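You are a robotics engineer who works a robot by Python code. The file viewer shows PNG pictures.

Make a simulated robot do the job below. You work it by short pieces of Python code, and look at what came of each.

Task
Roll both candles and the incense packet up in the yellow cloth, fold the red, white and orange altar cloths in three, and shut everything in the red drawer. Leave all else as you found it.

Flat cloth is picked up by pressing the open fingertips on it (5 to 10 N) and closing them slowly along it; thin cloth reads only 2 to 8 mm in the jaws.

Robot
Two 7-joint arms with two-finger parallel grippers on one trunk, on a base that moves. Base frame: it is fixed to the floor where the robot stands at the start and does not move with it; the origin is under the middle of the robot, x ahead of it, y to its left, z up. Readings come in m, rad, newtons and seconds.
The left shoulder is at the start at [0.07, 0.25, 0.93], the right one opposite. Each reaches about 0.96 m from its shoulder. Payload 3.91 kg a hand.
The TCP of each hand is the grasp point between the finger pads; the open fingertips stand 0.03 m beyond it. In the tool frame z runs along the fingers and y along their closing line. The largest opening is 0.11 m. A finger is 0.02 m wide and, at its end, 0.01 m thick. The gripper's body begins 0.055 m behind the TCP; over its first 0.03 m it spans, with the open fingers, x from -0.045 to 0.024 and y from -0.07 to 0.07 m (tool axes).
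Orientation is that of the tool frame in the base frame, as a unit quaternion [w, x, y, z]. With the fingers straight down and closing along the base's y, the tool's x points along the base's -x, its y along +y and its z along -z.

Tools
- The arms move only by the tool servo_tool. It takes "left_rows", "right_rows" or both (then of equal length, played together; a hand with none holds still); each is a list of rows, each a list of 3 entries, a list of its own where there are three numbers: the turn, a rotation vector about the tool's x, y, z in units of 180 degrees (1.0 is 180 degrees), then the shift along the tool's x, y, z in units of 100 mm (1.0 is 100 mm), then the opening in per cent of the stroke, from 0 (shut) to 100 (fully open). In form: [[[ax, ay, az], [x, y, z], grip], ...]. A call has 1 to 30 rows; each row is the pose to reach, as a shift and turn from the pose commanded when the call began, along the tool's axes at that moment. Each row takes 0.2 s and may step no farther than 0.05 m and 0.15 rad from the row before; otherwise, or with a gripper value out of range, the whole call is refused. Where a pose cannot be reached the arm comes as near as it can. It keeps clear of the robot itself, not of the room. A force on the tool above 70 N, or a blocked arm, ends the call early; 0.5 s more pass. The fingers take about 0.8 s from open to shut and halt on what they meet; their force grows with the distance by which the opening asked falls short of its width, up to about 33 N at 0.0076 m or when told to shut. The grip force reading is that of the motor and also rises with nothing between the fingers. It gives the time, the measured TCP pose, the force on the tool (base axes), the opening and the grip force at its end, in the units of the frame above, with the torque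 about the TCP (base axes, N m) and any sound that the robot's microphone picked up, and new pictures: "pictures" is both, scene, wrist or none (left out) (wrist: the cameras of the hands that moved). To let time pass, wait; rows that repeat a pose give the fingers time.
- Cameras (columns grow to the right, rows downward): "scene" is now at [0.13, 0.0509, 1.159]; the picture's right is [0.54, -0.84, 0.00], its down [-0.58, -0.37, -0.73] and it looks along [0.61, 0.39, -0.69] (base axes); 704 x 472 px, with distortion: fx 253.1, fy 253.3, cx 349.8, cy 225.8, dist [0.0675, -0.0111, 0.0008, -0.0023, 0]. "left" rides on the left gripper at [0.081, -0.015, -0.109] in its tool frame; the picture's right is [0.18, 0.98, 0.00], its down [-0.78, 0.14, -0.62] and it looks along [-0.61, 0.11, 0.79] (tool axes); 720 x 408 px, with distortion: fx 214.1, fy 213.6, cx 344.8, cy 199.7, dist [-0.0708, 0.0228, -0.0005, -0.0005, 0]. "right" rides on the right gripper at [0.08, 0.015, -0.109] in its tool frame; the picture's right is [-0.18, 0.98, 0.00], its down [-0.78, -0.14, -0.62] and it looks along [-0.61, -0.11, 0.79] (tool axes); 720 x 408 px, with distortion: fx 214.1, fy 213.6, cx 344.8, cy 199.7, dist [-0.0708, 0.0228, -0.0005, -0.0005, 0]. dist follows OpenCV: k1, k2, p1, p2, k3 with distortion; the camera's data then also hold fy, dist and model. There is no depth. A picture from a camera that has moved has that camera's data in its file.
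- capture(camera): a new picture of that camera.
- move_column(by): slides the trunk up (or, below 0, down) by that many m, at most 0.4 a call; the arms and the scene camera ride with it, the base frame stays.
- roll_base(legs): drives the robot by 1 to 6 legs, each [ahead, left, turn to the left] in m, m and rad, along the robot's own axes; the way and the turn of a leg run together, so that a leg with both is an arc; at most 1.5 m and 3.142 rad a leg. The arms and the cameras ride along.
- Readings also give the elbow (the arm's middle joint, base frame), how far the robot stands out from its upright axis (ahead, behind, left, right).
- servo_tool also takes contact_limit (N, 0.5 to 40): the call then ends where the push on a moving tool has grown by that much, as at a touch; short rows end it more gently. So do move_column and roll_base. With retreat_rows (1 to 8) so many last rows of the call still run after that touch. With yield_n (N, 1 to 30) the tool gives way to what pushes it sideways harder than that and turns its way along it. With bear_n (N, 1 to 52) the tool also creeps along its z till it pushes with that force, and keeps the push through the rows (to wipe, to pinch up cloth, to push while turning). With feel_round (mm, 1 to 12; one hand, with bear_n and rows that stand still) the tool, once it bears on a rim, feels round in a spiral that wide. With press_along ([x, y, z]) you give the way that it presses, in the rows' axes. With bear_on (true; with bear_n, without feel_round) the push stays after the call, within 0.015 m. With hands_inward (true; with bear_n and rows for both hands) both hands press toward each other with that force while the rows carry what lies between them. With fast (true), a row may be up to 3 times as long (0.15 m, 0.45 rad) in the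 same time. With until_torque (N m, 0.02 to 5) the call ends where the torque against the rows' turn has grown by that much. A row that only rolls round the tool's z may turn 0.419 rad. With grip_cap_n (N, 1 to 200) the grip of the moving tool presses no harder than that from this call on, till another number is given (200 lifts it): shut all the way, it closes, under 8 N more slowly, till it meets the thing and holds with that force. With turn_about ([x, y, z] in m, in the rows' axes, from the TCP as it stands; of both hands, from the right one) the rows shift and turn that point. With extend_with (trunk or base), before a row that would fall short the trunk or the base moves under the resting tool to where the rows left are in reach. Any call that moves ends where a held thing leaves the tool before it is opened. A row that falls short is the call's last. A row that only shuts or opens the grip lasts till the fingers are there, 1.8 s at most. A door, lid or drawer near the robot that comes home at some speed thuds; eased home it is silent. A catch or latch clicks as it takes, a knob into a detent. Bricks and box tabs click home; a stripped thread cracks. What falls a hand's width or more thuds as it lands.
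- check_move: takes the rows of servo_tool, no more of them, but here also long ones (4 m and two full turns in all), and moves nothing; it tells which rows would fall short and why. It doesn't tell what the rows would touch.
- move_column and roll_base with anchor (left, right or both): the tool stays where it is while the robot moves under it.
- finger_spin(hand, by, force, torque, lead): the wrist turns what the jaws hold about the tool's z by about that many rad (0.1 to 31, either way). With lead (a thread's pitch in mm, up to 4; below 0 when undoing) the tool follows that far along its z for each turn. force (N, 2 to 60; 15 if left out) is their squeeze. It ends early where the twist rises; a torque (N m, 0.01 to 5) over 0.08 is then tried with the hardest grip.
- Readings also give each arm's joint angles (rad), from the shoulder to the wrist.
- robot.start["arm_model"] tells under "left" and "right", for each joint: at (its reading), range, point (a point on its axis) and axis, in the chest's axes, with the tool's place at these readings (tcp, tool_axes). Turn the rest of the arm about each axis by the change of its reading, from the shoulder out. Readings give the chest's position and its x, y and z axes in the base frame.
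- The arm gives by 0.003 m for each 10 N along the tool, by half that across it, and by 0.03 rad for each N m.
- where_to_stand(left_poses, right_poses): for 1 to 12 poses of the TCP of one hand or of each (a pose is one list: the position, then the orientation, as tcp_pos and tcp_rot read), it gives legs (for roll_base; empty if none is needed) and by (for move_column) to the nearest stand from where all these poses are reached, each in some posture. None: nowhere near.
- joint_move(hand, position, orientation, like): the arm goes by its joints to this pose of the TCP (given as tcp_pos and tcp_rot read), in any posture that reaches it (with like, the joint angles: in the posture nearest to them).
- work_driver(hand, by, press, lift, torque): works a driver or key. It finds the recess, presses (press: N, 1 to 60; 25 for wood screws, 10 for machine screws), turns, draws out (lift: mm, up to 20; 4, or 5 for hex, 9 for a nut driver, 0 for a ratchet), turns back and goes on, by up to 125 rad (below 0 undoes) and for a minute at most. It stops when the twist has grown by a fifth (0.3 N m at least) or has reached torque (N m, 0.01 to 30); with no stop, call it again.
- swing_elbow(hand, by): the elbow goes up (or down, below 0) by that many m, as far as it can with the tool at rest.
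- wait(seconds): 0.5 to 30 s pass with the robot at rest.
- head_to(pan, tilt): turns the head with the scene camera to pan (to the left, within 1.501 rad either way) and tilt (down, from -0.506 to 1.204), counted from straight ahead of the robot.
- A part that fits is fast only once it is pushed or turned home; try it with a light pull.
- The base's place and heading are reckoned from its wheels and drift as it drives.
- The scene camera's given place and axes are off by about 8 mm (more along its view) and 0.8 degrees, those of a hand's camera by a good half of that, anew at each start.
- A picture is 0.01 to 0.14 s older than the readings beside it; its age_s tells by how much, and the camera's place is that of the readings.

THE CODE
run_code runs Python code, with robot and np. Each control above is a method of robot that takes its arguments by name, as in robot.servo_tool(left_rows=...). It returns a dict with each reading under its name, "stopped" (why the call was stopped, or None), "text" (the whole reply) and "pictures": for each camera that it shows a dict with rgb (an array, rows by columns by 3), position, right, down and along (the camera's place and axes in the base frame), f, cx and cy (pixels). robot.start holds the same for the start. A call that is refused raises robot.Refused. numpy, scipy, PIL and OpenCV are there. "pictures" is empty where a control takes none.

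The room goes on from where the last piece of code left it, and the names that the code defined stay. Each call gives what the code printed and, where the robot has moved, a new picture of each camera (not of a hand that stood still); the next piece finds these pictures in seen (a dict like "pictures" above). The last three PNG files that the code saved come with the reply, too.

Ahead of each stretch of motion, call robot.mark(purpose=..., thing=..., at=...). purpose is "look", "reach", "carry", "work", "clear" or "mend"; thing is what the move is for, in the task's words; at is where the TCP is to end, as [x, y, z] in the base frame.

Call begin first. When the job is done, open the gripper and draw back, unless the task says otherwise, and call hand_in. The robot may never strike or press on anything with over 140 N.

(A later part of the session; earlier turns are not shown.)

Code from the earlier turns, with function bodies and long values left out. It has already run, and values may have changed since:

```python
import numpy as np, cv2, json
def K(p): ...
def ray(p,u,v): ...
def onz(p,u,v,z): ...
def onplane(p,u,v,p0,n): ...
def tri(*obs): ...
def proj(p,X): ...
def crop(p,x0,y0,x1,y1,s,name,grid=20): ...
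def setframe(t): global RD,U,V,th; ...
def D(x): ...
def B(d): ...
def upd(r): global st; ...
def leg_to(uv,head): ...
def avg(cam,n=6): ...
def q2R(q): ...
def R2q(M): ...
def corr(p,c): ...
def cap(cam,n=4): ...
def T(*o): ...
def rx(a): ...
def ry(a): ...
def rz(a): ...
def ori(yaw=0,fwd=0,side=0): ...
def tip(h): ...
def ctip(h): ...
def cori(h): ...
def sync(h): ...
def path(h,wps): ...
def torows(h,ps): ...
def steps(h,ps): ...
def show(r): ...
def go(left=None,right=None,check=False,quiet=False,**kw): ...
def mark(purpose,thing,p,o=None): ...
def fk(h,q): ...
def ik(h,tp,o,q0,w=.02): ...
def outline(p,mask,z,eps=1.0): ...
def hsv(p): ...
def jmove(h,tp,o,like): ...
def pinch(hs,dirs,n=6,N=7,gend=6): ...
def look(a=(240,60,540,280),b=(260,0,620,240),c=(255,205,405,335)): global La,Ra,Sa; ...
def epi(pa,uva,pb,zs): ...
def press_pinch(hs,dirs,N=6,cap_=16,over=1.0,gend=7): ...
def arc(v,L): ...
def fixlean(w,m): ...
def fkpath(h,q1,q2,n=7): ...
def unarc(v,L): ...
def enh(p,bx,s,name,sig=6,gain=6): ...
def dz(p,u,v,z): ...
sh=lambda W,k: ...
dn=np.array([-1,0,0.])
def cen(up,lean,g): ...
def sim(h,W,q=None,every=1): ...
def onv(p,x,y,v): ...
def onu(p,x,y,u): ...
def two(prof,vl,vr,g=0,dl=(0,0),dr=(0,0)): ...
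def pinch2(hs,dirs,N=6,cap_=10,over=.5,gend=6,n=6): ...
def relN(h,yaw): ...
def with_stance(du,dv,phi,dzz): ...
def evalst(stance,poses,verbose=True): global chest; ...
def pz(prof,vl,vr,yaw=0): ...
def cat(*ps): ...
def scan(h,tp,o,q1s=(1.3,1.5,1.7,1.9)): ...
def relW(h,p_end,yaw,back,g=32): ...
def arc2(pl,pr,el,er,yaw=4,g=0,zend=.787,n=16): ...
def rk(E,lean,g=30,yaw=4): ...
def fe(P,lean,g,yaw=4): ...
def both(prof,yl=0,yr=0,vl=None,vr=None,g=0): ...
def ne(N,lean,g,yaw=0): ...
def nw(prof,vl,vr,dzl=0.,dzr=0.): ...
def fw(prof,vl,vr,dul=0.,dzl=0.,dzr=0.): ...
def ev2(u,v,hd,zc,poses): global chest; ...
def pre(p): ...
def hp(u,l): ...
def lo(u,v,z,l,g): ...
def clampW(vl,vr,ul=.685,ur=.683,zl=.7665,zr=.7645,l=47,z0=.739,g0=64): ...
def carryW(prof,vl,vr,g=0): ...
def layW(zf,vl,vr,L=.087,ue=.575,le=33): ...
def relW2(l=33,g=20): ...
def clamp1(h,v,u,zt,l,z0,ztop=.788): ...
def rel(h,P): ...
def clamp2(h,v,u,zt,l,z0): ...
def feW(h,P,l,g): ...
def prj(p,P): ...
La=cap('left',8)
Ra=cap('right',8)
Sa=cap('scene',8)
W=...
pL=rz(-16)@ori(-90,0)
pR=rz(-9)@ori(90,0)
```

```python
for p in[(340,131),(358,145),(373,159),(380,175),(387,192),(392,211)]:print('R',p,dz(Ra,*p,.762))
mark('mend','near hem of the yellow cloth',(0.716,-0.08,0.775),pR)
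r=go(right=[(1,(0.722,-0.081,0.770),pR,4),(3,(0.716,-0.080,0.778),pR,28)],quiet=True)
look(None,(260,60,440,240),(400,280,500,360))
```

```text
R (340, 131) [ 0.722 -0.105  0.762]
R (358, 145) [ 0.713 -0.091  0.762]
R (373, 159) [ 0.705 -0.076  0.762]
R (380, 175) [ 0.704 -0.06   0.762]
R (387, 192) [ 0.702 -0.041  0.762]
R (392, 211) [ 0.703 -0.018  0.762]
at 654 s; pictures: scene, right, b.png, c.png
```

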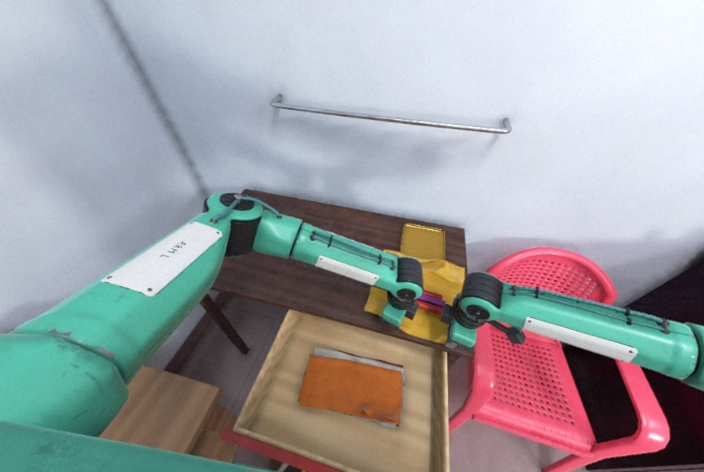

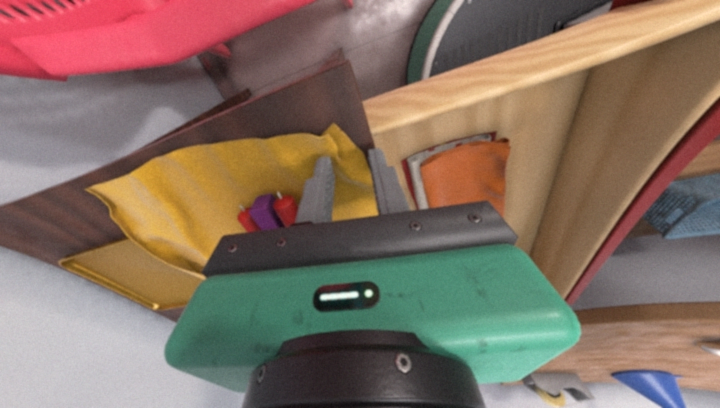

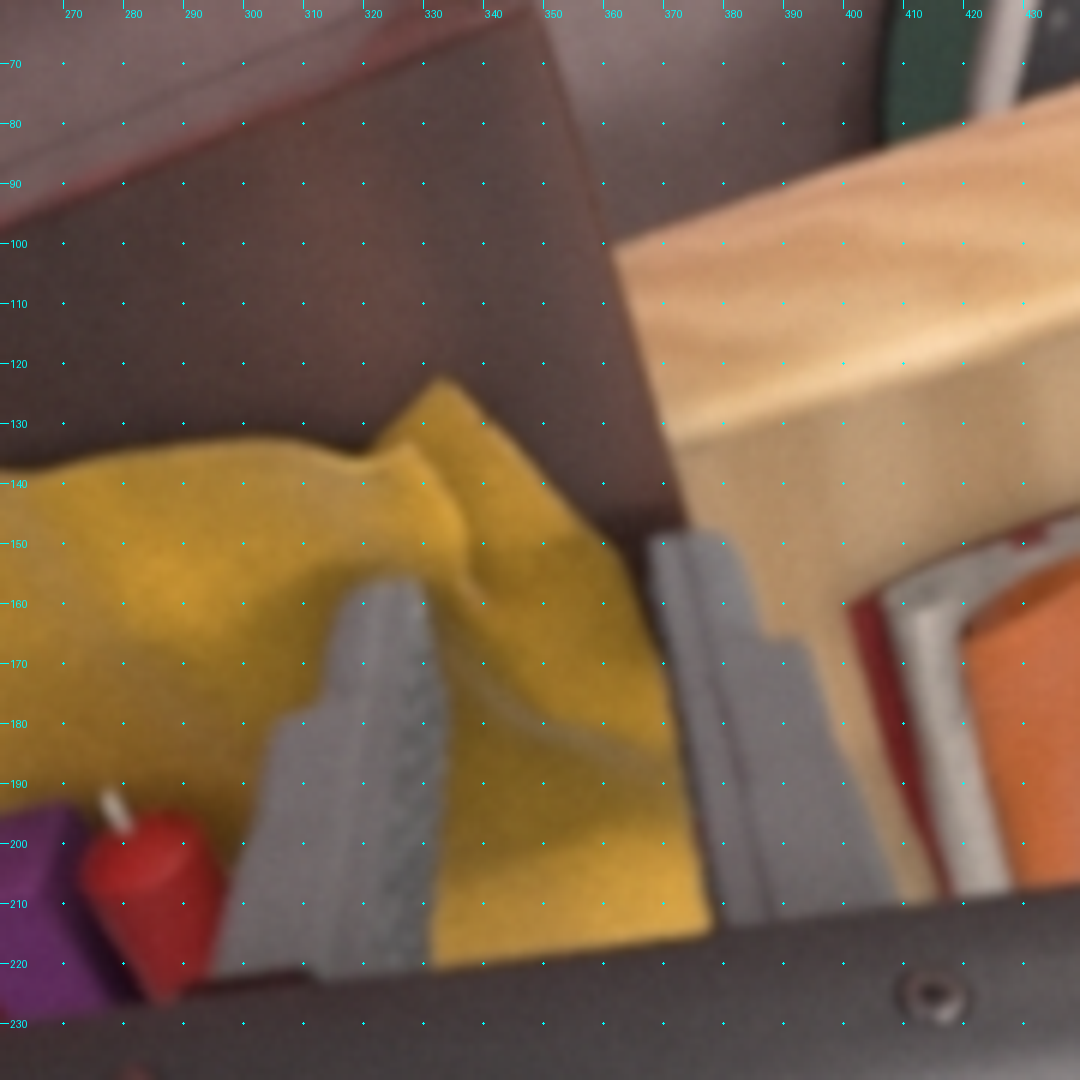

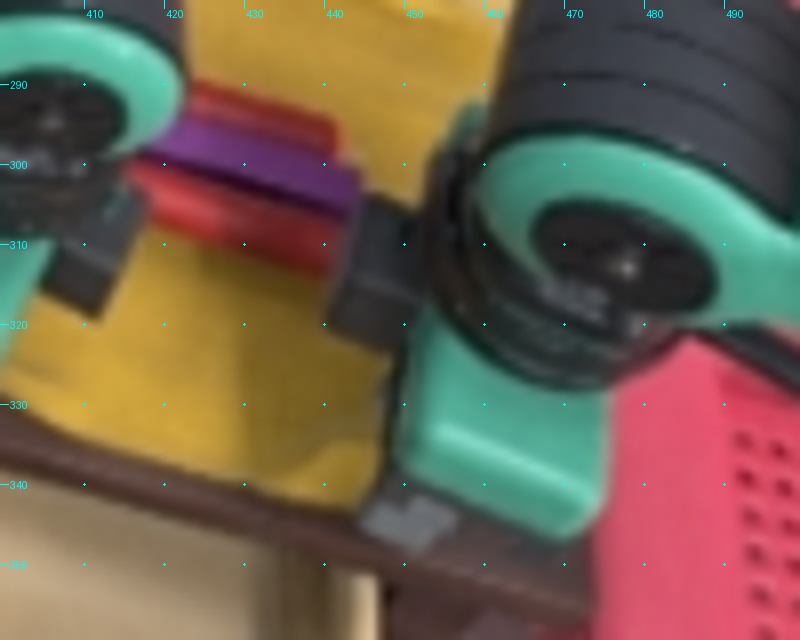

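```python
pR2=rz(-9)@ori(90,2)
r=go(right=[(1,(0.720,-0.080,0.774),pR2,36),(3,(0.720,-0.080,0.766),pR2,36)],quiet=True)
r=press_pinch(['right'],[rz(-9)@np.array([1,0,0])],N=5,cap_=16,over=.4)
look(None,(260,60,440,240),None)
```

```text
t 657.7 stopped: None
left tip [0.73  0.066 0.764] w 0.0019 gf 17.2 F [0.9 0.2 4.9] q [1.269, 0.143, -1.89, 1.59, 1.244, -1.229, -0.389] elb [0.67 0.41 1.12]
right tip [ 0.727 -0.081  0.761] w 0.0022 gf 17.3 F [-0.3 -2.1  5.2] q [1.042, 0.822, -1.651, 1.965, 1.002, -1.29, -0.08] elb [ 0.61 -0.42  1.09]
  > right joints allow a turn about the tool's z of: [4.363, -3.142]
at 658 s; pictures: scene, right, b.png
```

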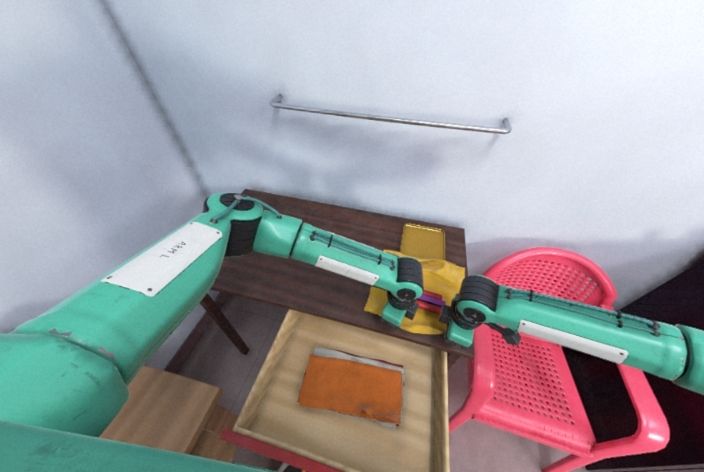

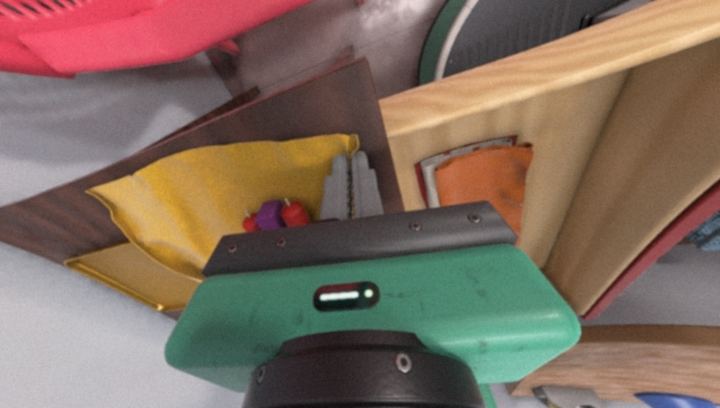

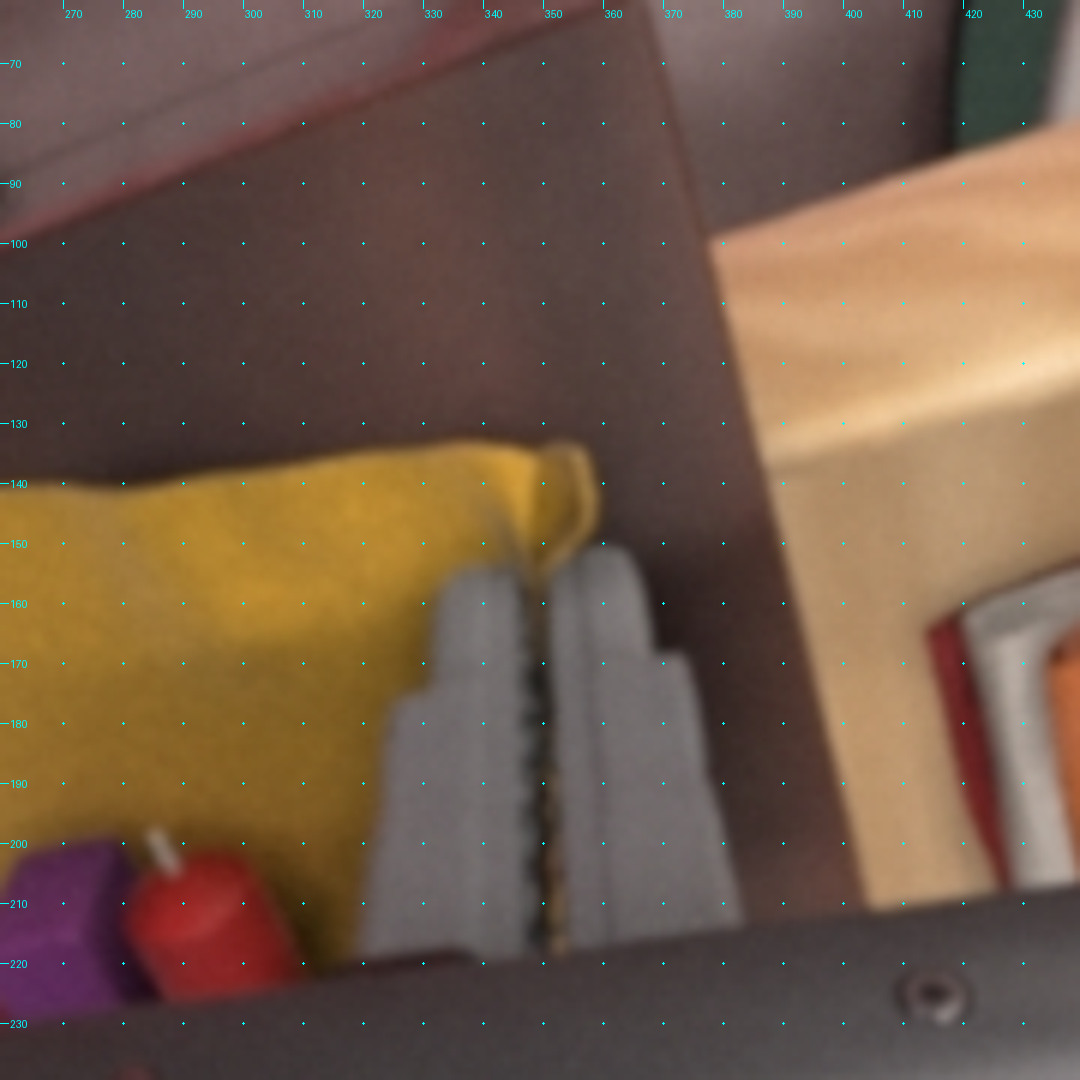

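```python
qL=rz(0)@ori(-90,0);qR=rz(-3)@ori(90,0)
mark('work','roll the yellow cloth over the candles and packet',(0.84,0.058,0.793),qL)
W=dict(left=[(2,(0.736,0.066,0.790),None,0),(4,(0.755,0.064,0.813),rz(-12)@ori(-90,0),0),(6,(0.788,0.061,0.826),rz(-8)@ori(-90,0),0),(8,(0.822,0.059,0.815),rz(-3)@ori(-90,0),0),(11,(0.842,0.058,0.794),qL,0)],
       right=[(2,(0.732,-0.081,0.785),None,0),(4,(0.747,-0.082,0.803),rz(-8)@ori(90,0),0),(6,(0.775,-0.085,0.813),rz(-6)@ori(90,0),0),(8,(0.806,-0.087,0.806),rz(-4)@ori(90,0),0),(11,(0.828,-0.088,0.791),qR,0)])
r=go(**W)
look((230,20,480,250),(230,20,480,250),(330,210,500,360))
```

```text
t 660.3 stopped: None
left tip [0.842 0.058 0.792] w 0.0019 gf 16.7 F [ 0.4 -0.1  0.8] q [1.293, 0.056, -1.785, 1.25, 1.36, -1.269, -0.4] elb [0.68 0.37 1.13]
right tip [ 0.828 -0.088  0.789] w 0.0022 gf 17.3 F [-0.7 -0.7  0.6] q [1.147, 0.749, -1.593, 1.696, 1.211, -1.311, -0.433] elb [ 0.64 -0.39  1.12]
  > left joints allow a turn about the tool's z of: [2.618, -3.491]
  > right joints allow a turn about the tool's z of: [4.538, -2.618]
at 660 s; pictures: scene, right, left, a.png, b.png, c.png
```

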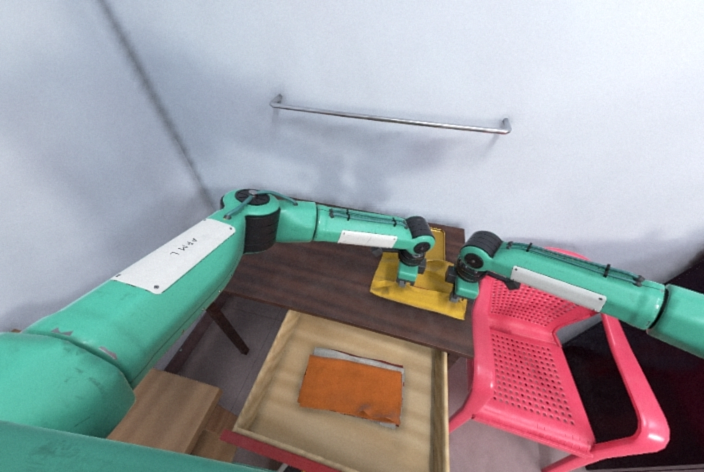

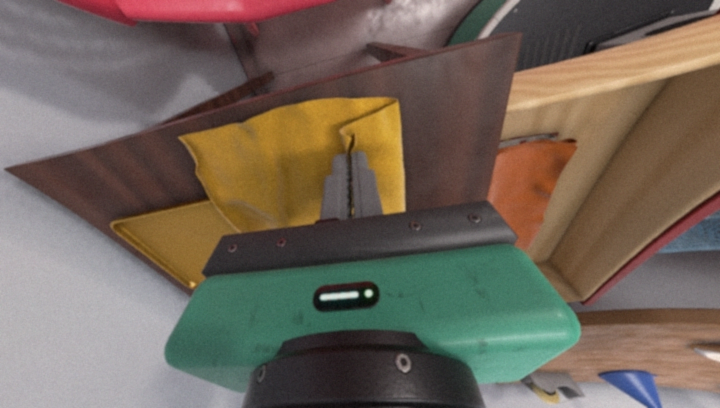

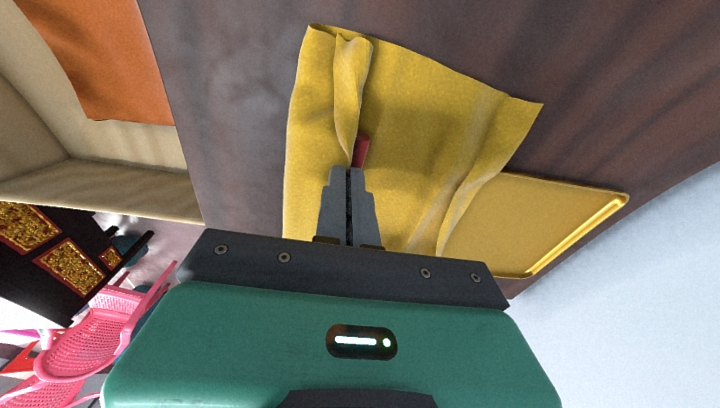

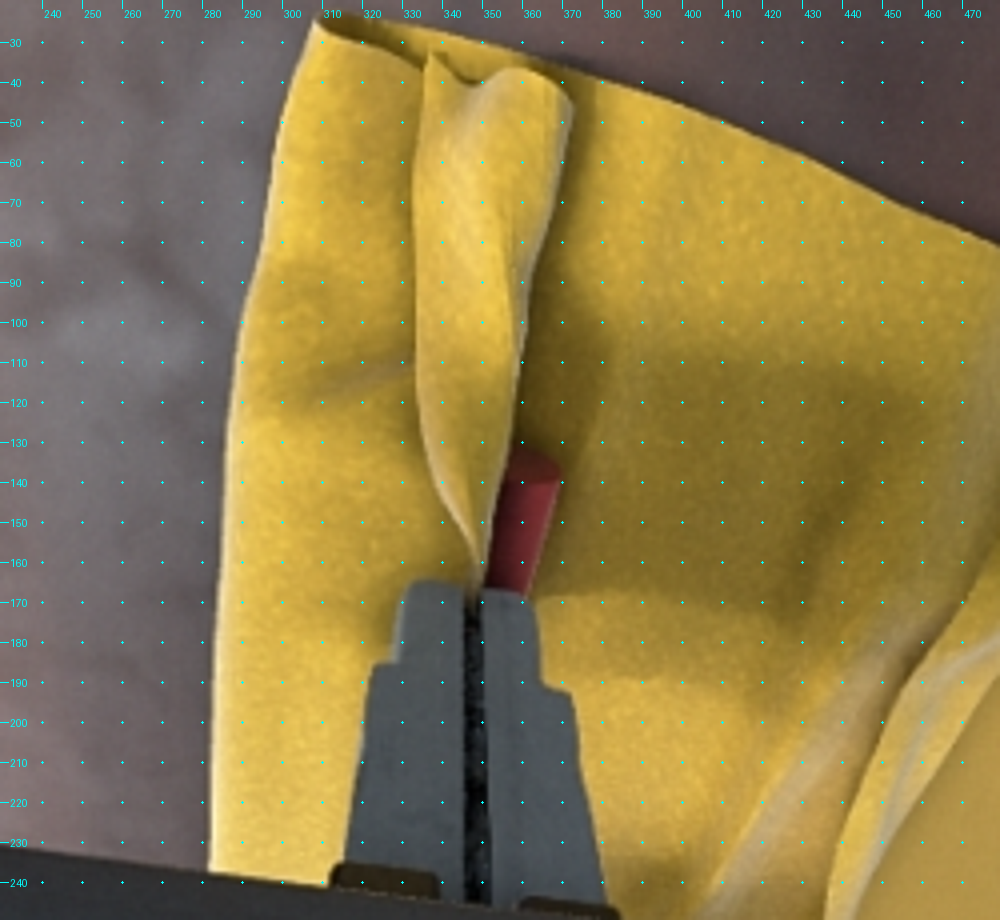

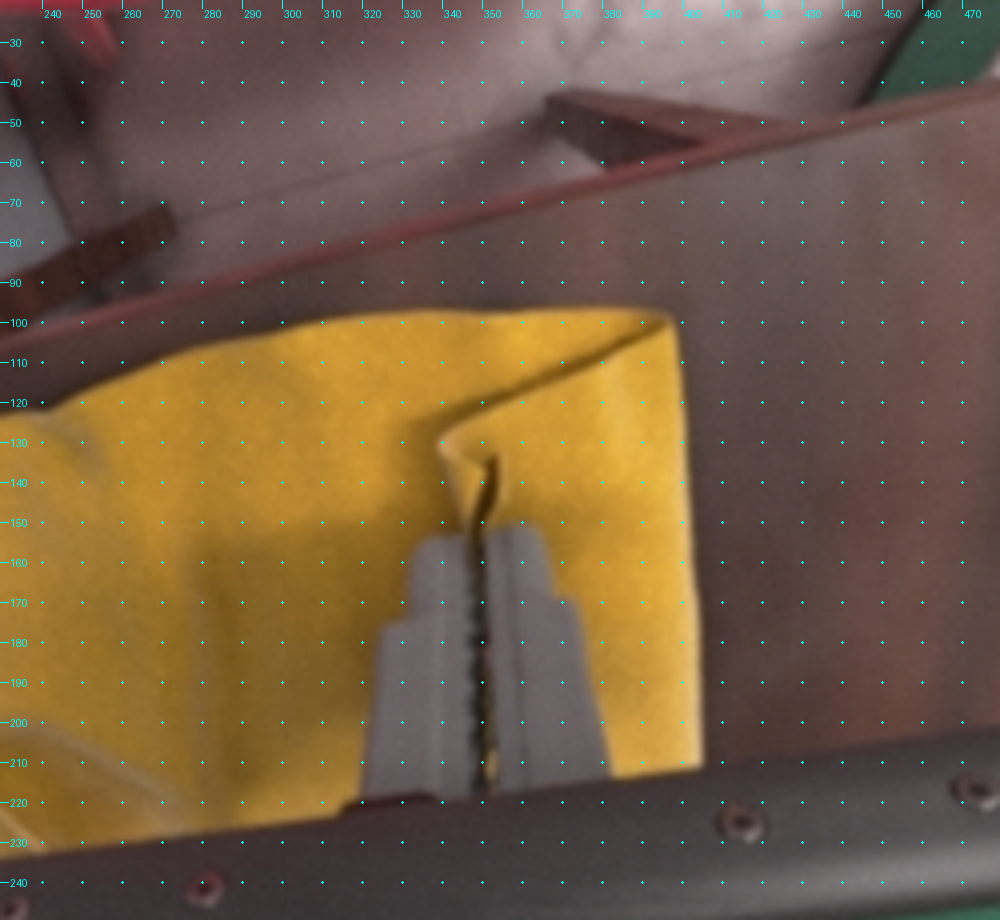

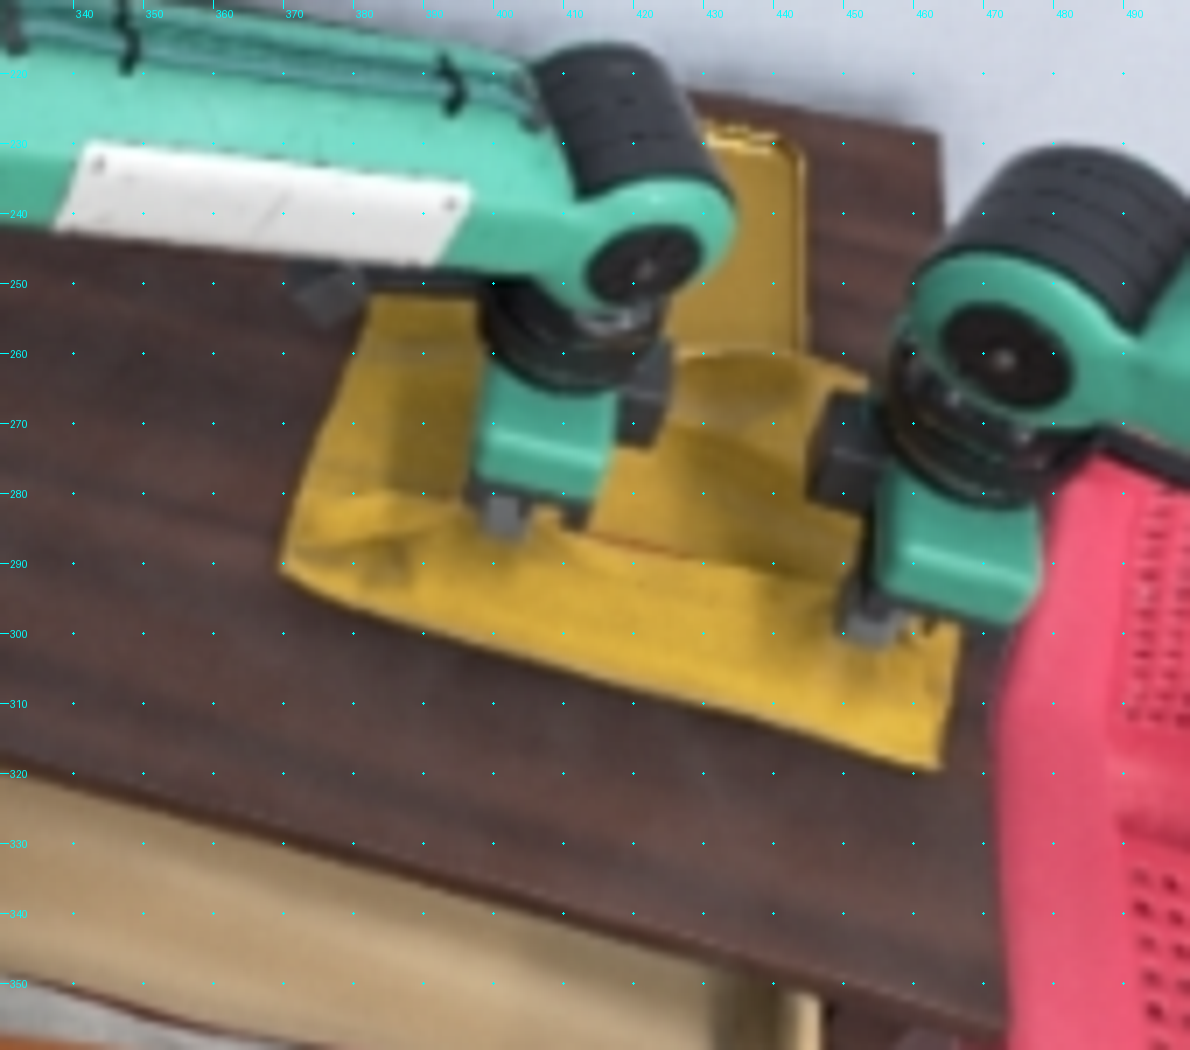

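```python
print('F1 L',[dz(La,*p,.772) for p in[(307,27),(297,70),(287,120),(283,180),(282,235)]])
print('F1 R',[dz(Ra,*p,.770) for p in[(398,100),(402,150),(405,210)]])
print('F1 S',[dz(Sa,*p,.768) for p in[(369.5,291),(380,296),(400,302.5),(420,307.5),(440,312.5),(463.5,319.5)]])
print('B far',dz(La,369,137,.773),dz(La,361,168,.773))
print('flap edge S',[dz(Sa,*p,.786) for p in[(410,285),(425,289),(440,291.5),(450,293)]])
print('far corners',dz(La,543,103,.763),dz(Ra,178,137,.763),dz(La,503,172,.768),dz(Ra,210,200,.768))
crop(La,420,70,570,260,6,'a.png',10);crop(Ra,160,100,300,250,8,'b.png',10)
```

```text
F1 L [array([0.806, 0.142, 0.772]), array([0.801, 0.119, 0.772]), array([0.796, 0.085, 0.772]), array([0.793, 0.032, 0.772]), array([ 0.792, -0.039,  0.772])]
F1 R [array([ 0.782, -0.118,  0.77 ]), array([ 0.783, -0.077,  0.77 ]), array([ 0.785, -0.008,  0.77 ])]
F1 S [array([0.801, 0.147, 0.768]), array([0.793, 0.114, 0.768]), array([0.788, 0.053, 0.768]), array([ 0.787, -0.004,  0.768]), array([ 0.787, -0.06 ,  0.768]), array([ 0.784, -0.122,  0.768])]
B far [0.858 0.083 0.773] [0.858 0.056 0.773]
flap edge S [array([0.842, 0.032, 0.786]), array([ 0.84 , -0.012,  0.786]), array([ 0.844, -0.055,  0.786]), array([ 0.847, -0.083,  0.786])]
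far corners [0.985 0.131 0.763] [ 0.969 -0.132  0.763] [0.986 0.072 0.768] [ 0.979 -0.067  0.768]
at 660 s; pictures: a.png, b.png
```

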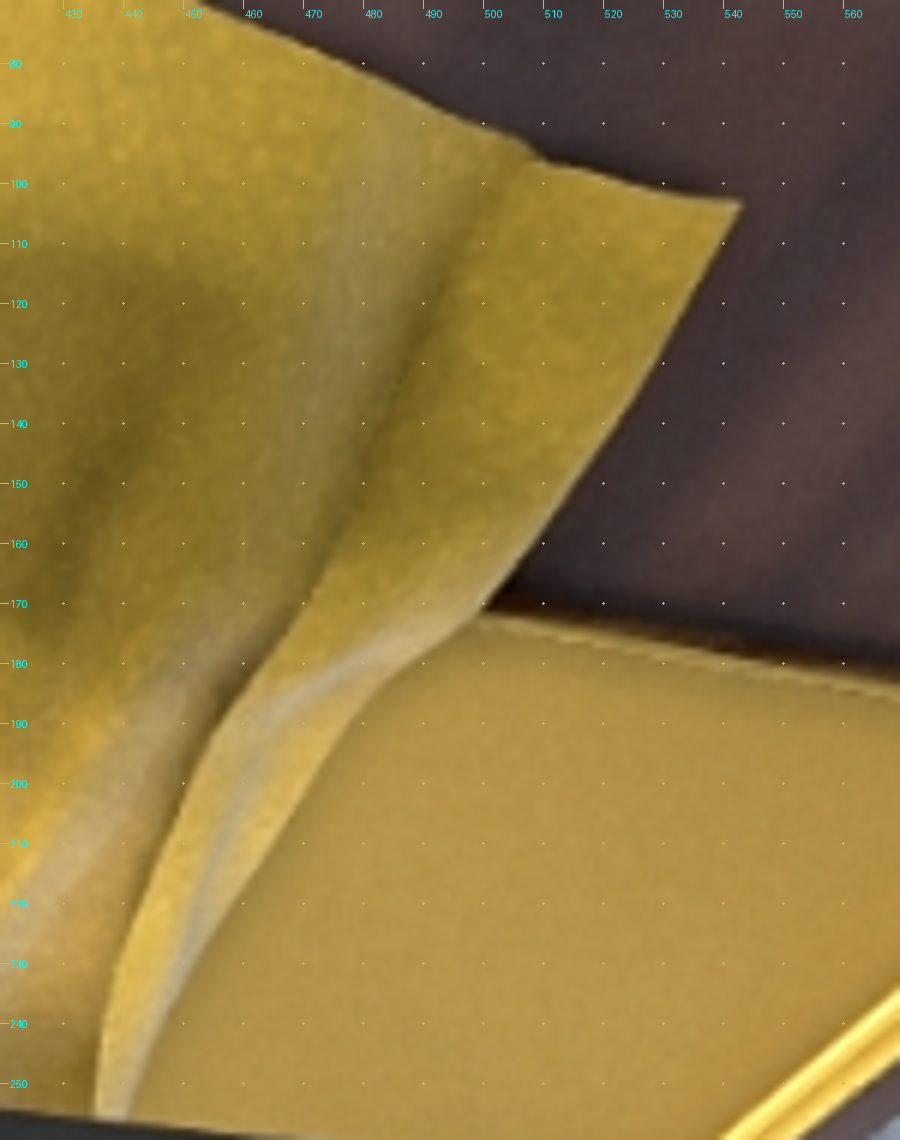

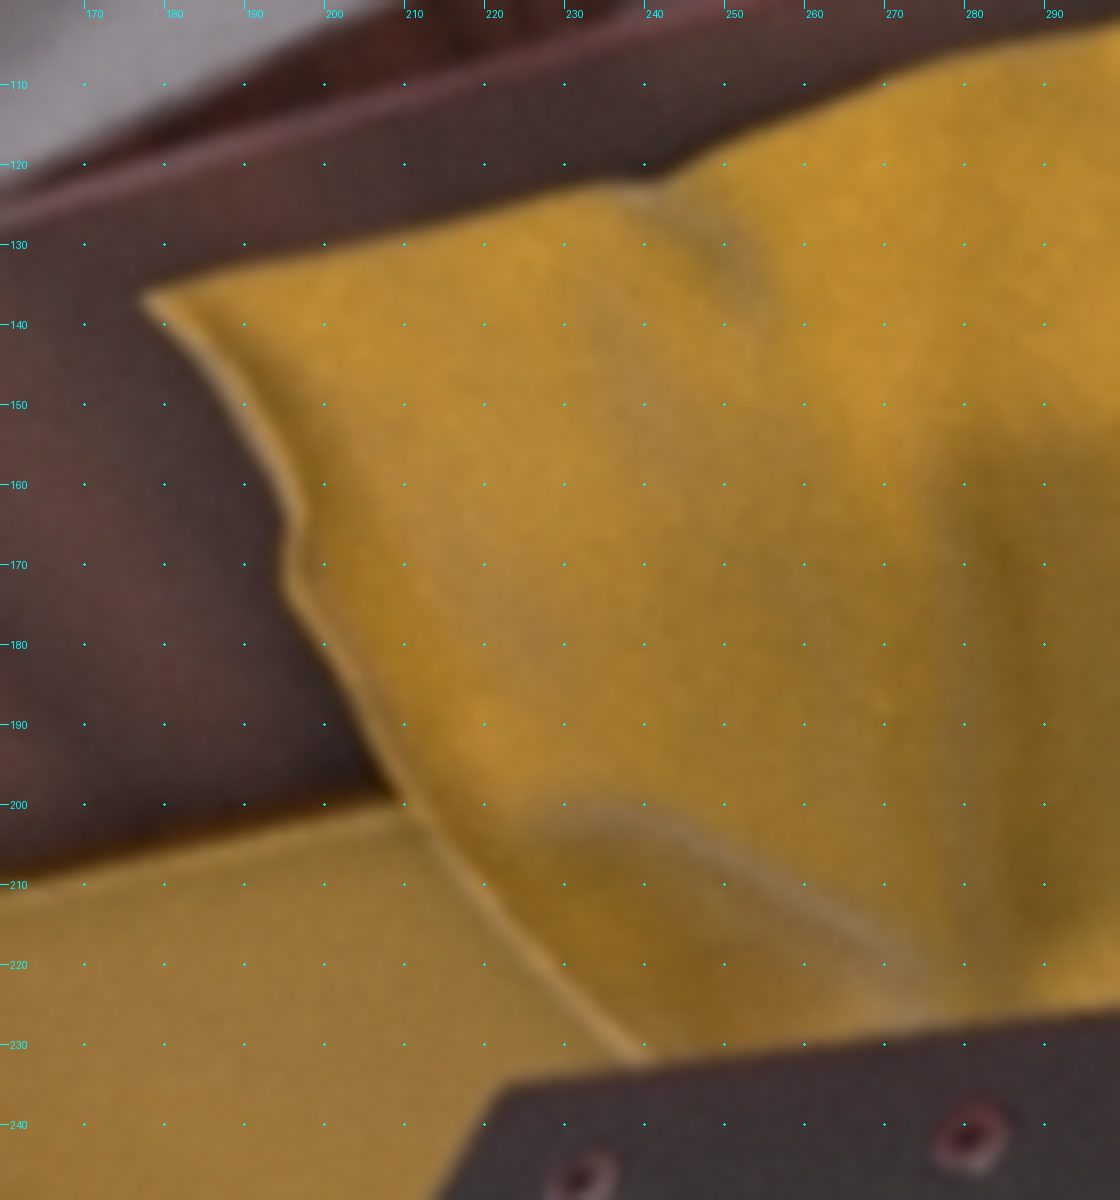

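```python
fL=rz(0)@ori(-90,-1.5);fR=rz(-3)@ori(90,-1.5)
mark('clear','yellow cloth',(0.87,0.06,0.81),qL)
r=go(left=[(1,None,None,14),(2,(0.847,0.058,0.794),None,18),(4,(0.868,0.060,0.806),None,22)],right=[(1,None,None,14),(2,(0.833,-0.088,0.790),None,18),(4,(0.856,-0.089,0.802),None,22)],quiet=True)
mark('reach','far hem of the yellow cloth',(0.978,0.108,0.769),fL)
W=dict(left=[(4,(0.972,0.106,0.815),fL,28),(5,(0.977,0.108,0.80),fL,28)],right=[(4,(0.958,-0.102,0.815),fR,28),(5,(0.963,-0.104,0.80),fR,28)])
go(**W,check=True)
r=go(**W)
look((200,40,450,250),(260,40,510,250),(330,210,500,360))
```

```text
left steps 0.039 0.007
right steps 0.035 0.007
every row is in reach
t 663.6 stopped: None
left tip [0.977 0.108 0.798] w 0.027 gf 0.1 F [ 0.4 -0.2  0.5] q [1.288, -0.115, -1.696, 0.585, 1.499, -1.297, -0.932] elb [0.68 0.31 1.13]
right tip [ 0.962 -0.104  0.798] w 0.0266 gf 0.0 F [-0.7 -1.2  0.5] q [1.218, 0.564, -1.539, 1.183, 1.365, -1.328, -0.794] elb [ 0.69 -0.33  1.12]
  > left joints allow a turn about the tool's z of: [1.92, -3.84]
  > right joints allow a turn about the tool's z of: [3.84, -2.094]
at 664 s; pictures: scene, right, left, a.png, b.png, c.png
```

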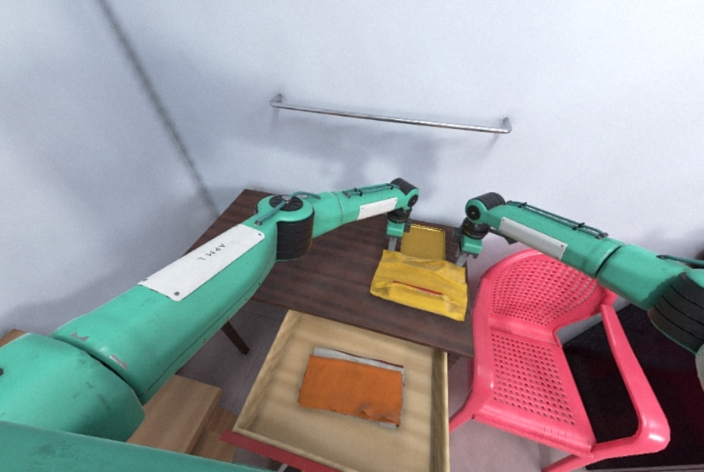

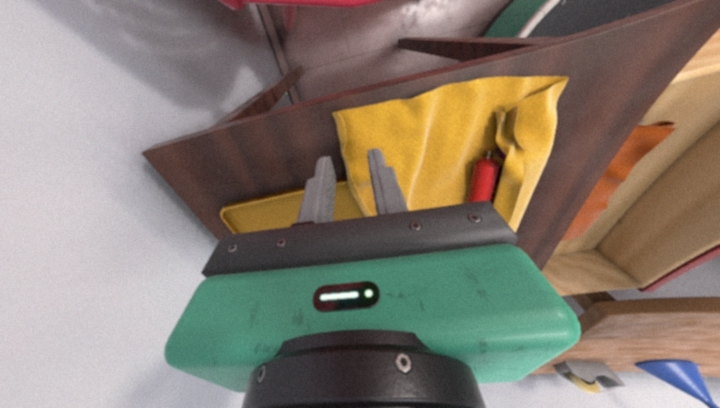

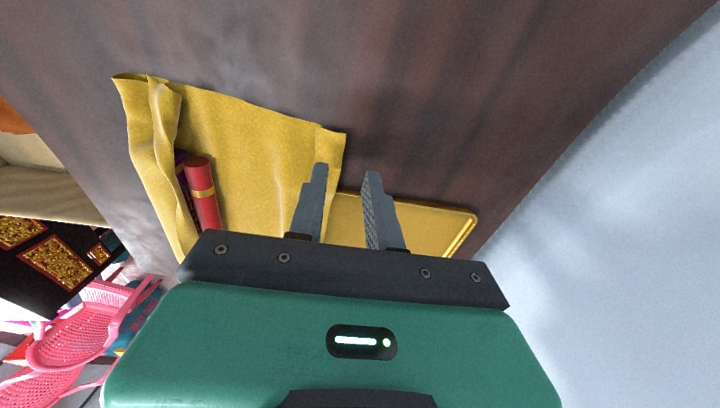

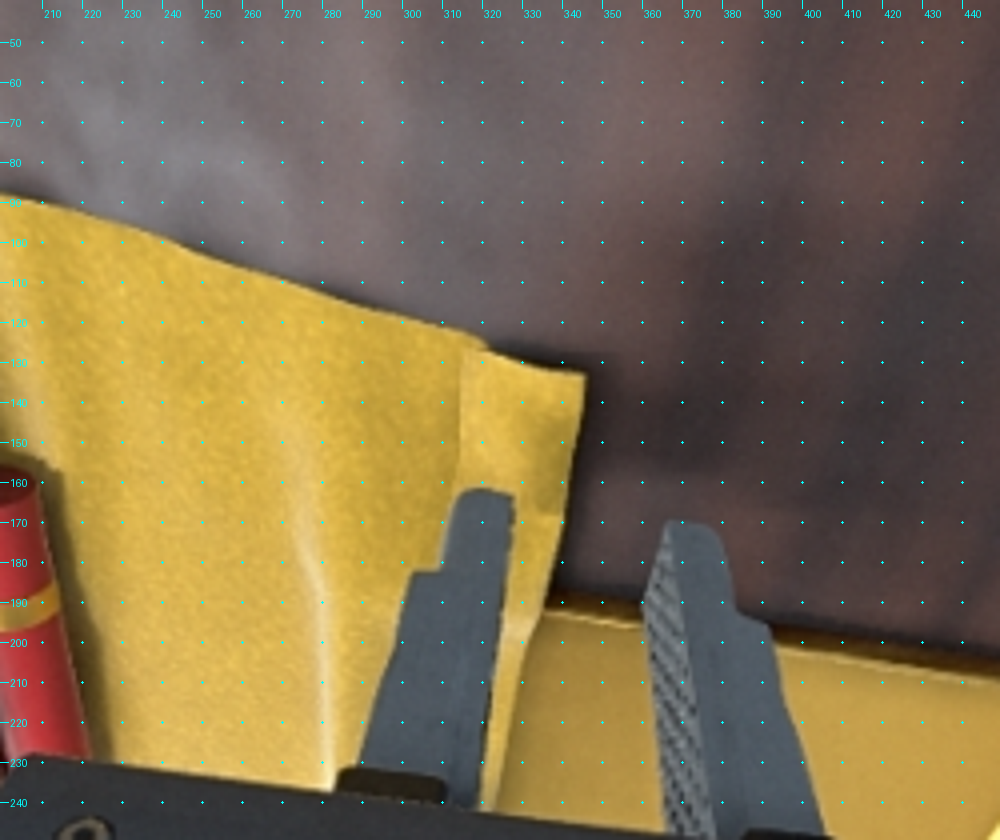

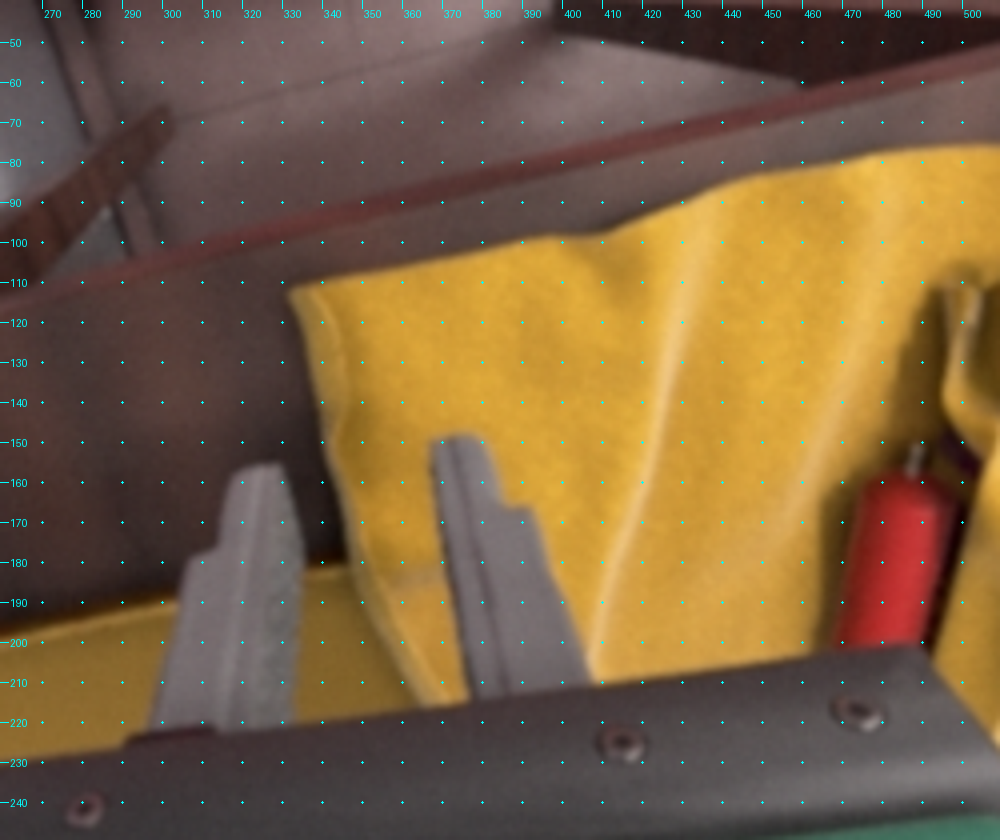

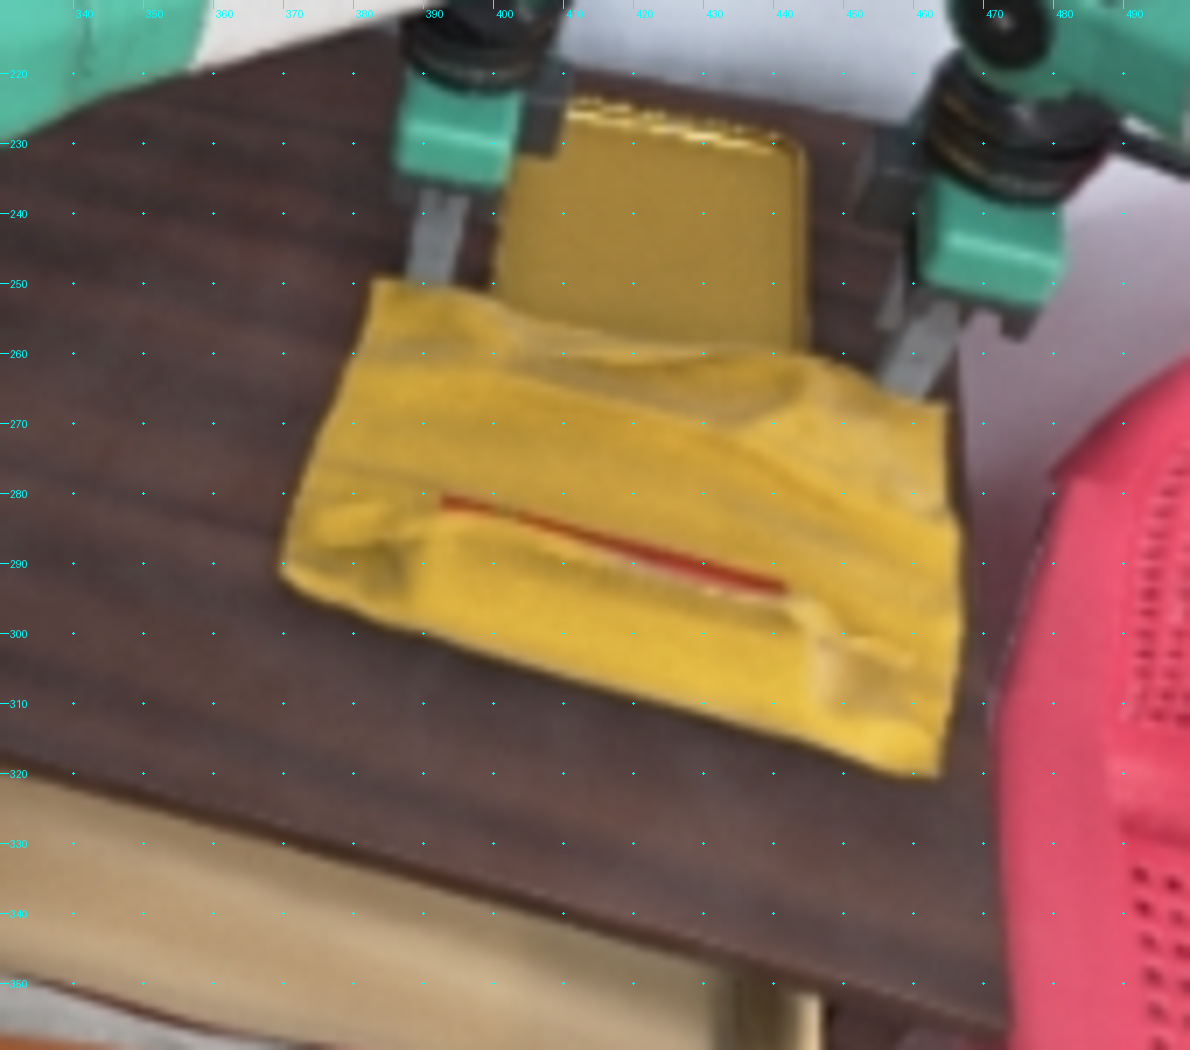

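```python
for p in[(346,133),(343,150),(340,168),(337,185),(335,192),(316,128),(314,155)]:print('L',p,dz(La,*p,.767))
print('tray L',dz(La,345,193,.772),dz(La,420,205,.772))
for p in[(332,112),(338,130),(342,150),(345,168),(348,182),(356,200)]:print('R',p,dz(Ra,*p,.768))
print('tray R',dz(Ra,340,183,.772),dz(Ra,280,195,.772))
print('B',dz(La,199,160,.773),dz(Ra,486,165,.773))
crop(La,100,60,250,260,6,'a.png',10);crop(Ra,450,60,590,250,6,'b.png',10)
```

```text
L (346, 133) [0.975 0.13  0.767]
L (343, 150) [0.975 0.115 0.767]
L (340, 168) [0.975 0.097 0.767]
L (337, 185) [0.976 0.078 0.767]
L (335, 192) [0.975 0.07  0.767]
L (316, 128) [0.951 0.129 0.767]
L (314, 155) [0.951 0.105 0.767]
tray L [0.984 0.074 0.772] [1.059 0.074 0.772]
R (332, 112) [ 0.968 -0.133  0.768]
R (338, 130) [ 0.967 -0.118  0.768]
R (342, 150) [ 0.968 -0.099  0.768]
R (345, 168) [ 0.97  -0.08   0.768]
R (348, 182) [ 0.971 -0.064  0.768]
R (356, 200) [ 0.968 -0.039  0.768]
tray R [ 0.978 -0.067  0.772] [ 1.041 -0.068  0.772]
B [0.852 0.086 0.773] [ 0.837 -0.054  0.773]
at 664 s; pictures: a.png, b.png
```

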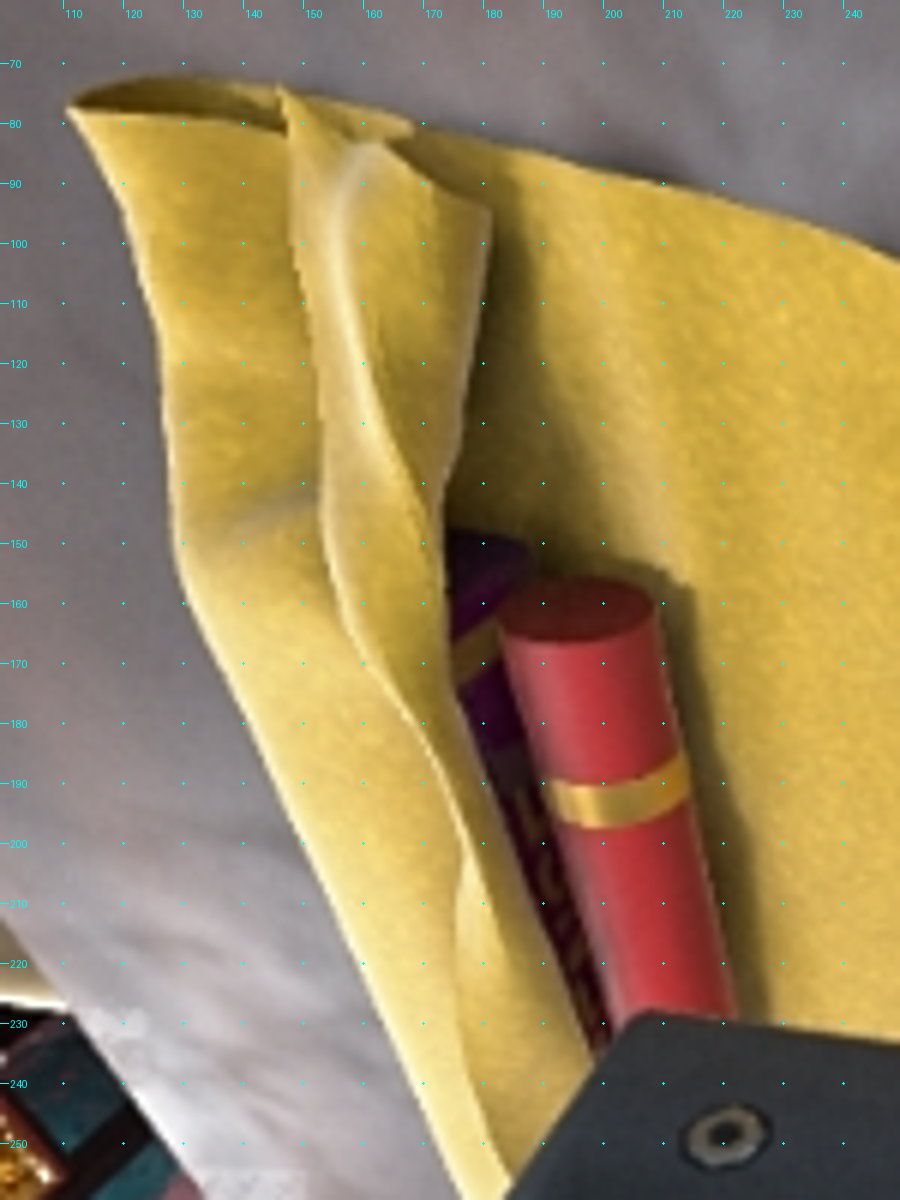

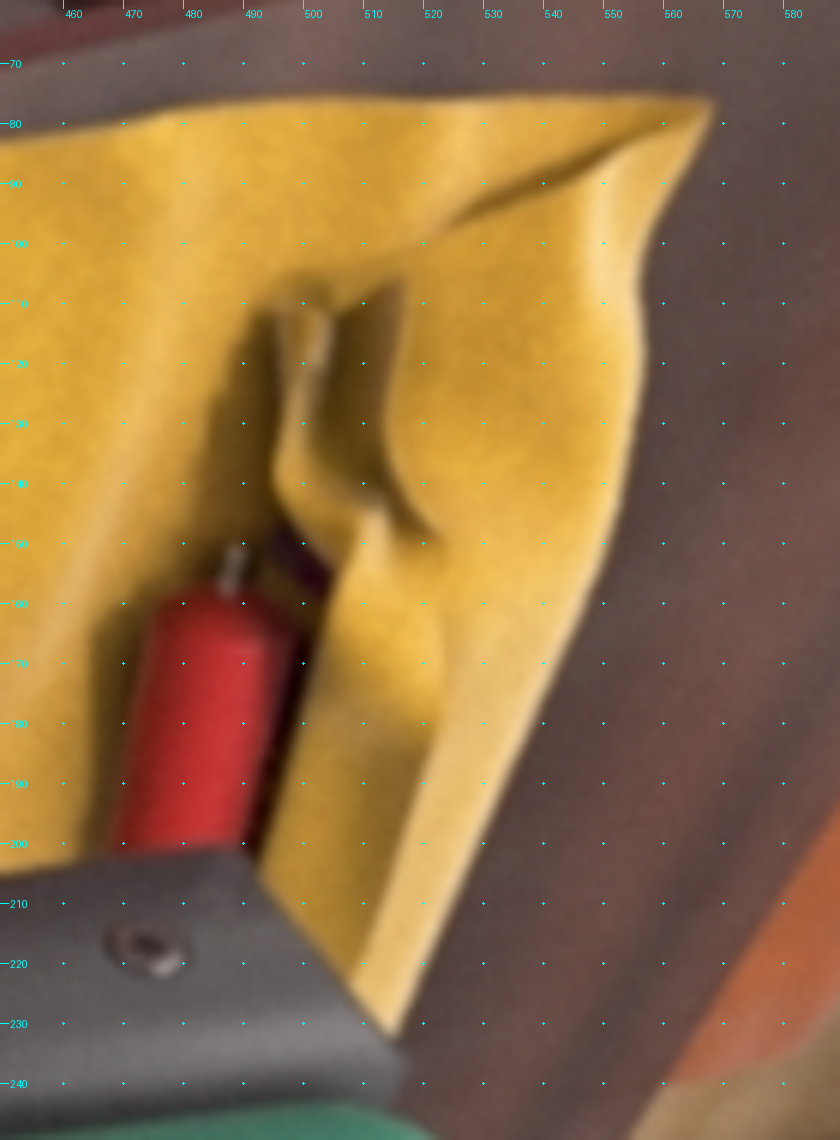

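```python
r=go(left=[(2,(0.972,0.109,0.781),fL,28),(4,(0.972,0.109,0.769),fL,28)],right=[(2,(0.969,-0.104,0.781),fR,28),(4,(0.969,-0.104,0.767),fR,28)],quiet=True)
mark('work','far hem of the yellow cloth',(0.966,0.109,0.765),fL)
r=press_pinch(['left','right'],[dn,dn],N=5,cap_=16,over=.6)
look((260,60,440,240),(260,60,440,240),None)
```

```text
t 668.4 stopped: None
left tip [0.965 0.109 0.765] w 0.0019 gf 17.2 F [-0.1  0.3  5.3] q [1.236, -0.126, -1.695, 0.559, 1.468, -1.267, -0.937] elb [0.67 0.3  1.11]
right tip [ 0.962 -0.103  0.762] w 0.0019 gf 16.8 F [ 0.7 -0.2  4.6] q [1.166, 0.529, -1.534, 1.11, 1.346, -1.283, -0.829] elb [ 0.68 -0.32  1.1 ]
  > left joints allow a turn about the tool's z of: [1.92, -3.84]
  > right joints allow a turn about the tool's z of: [3.84, -2.094]
at 668 s; pictures: scene, right, left, a.png, b.png
```

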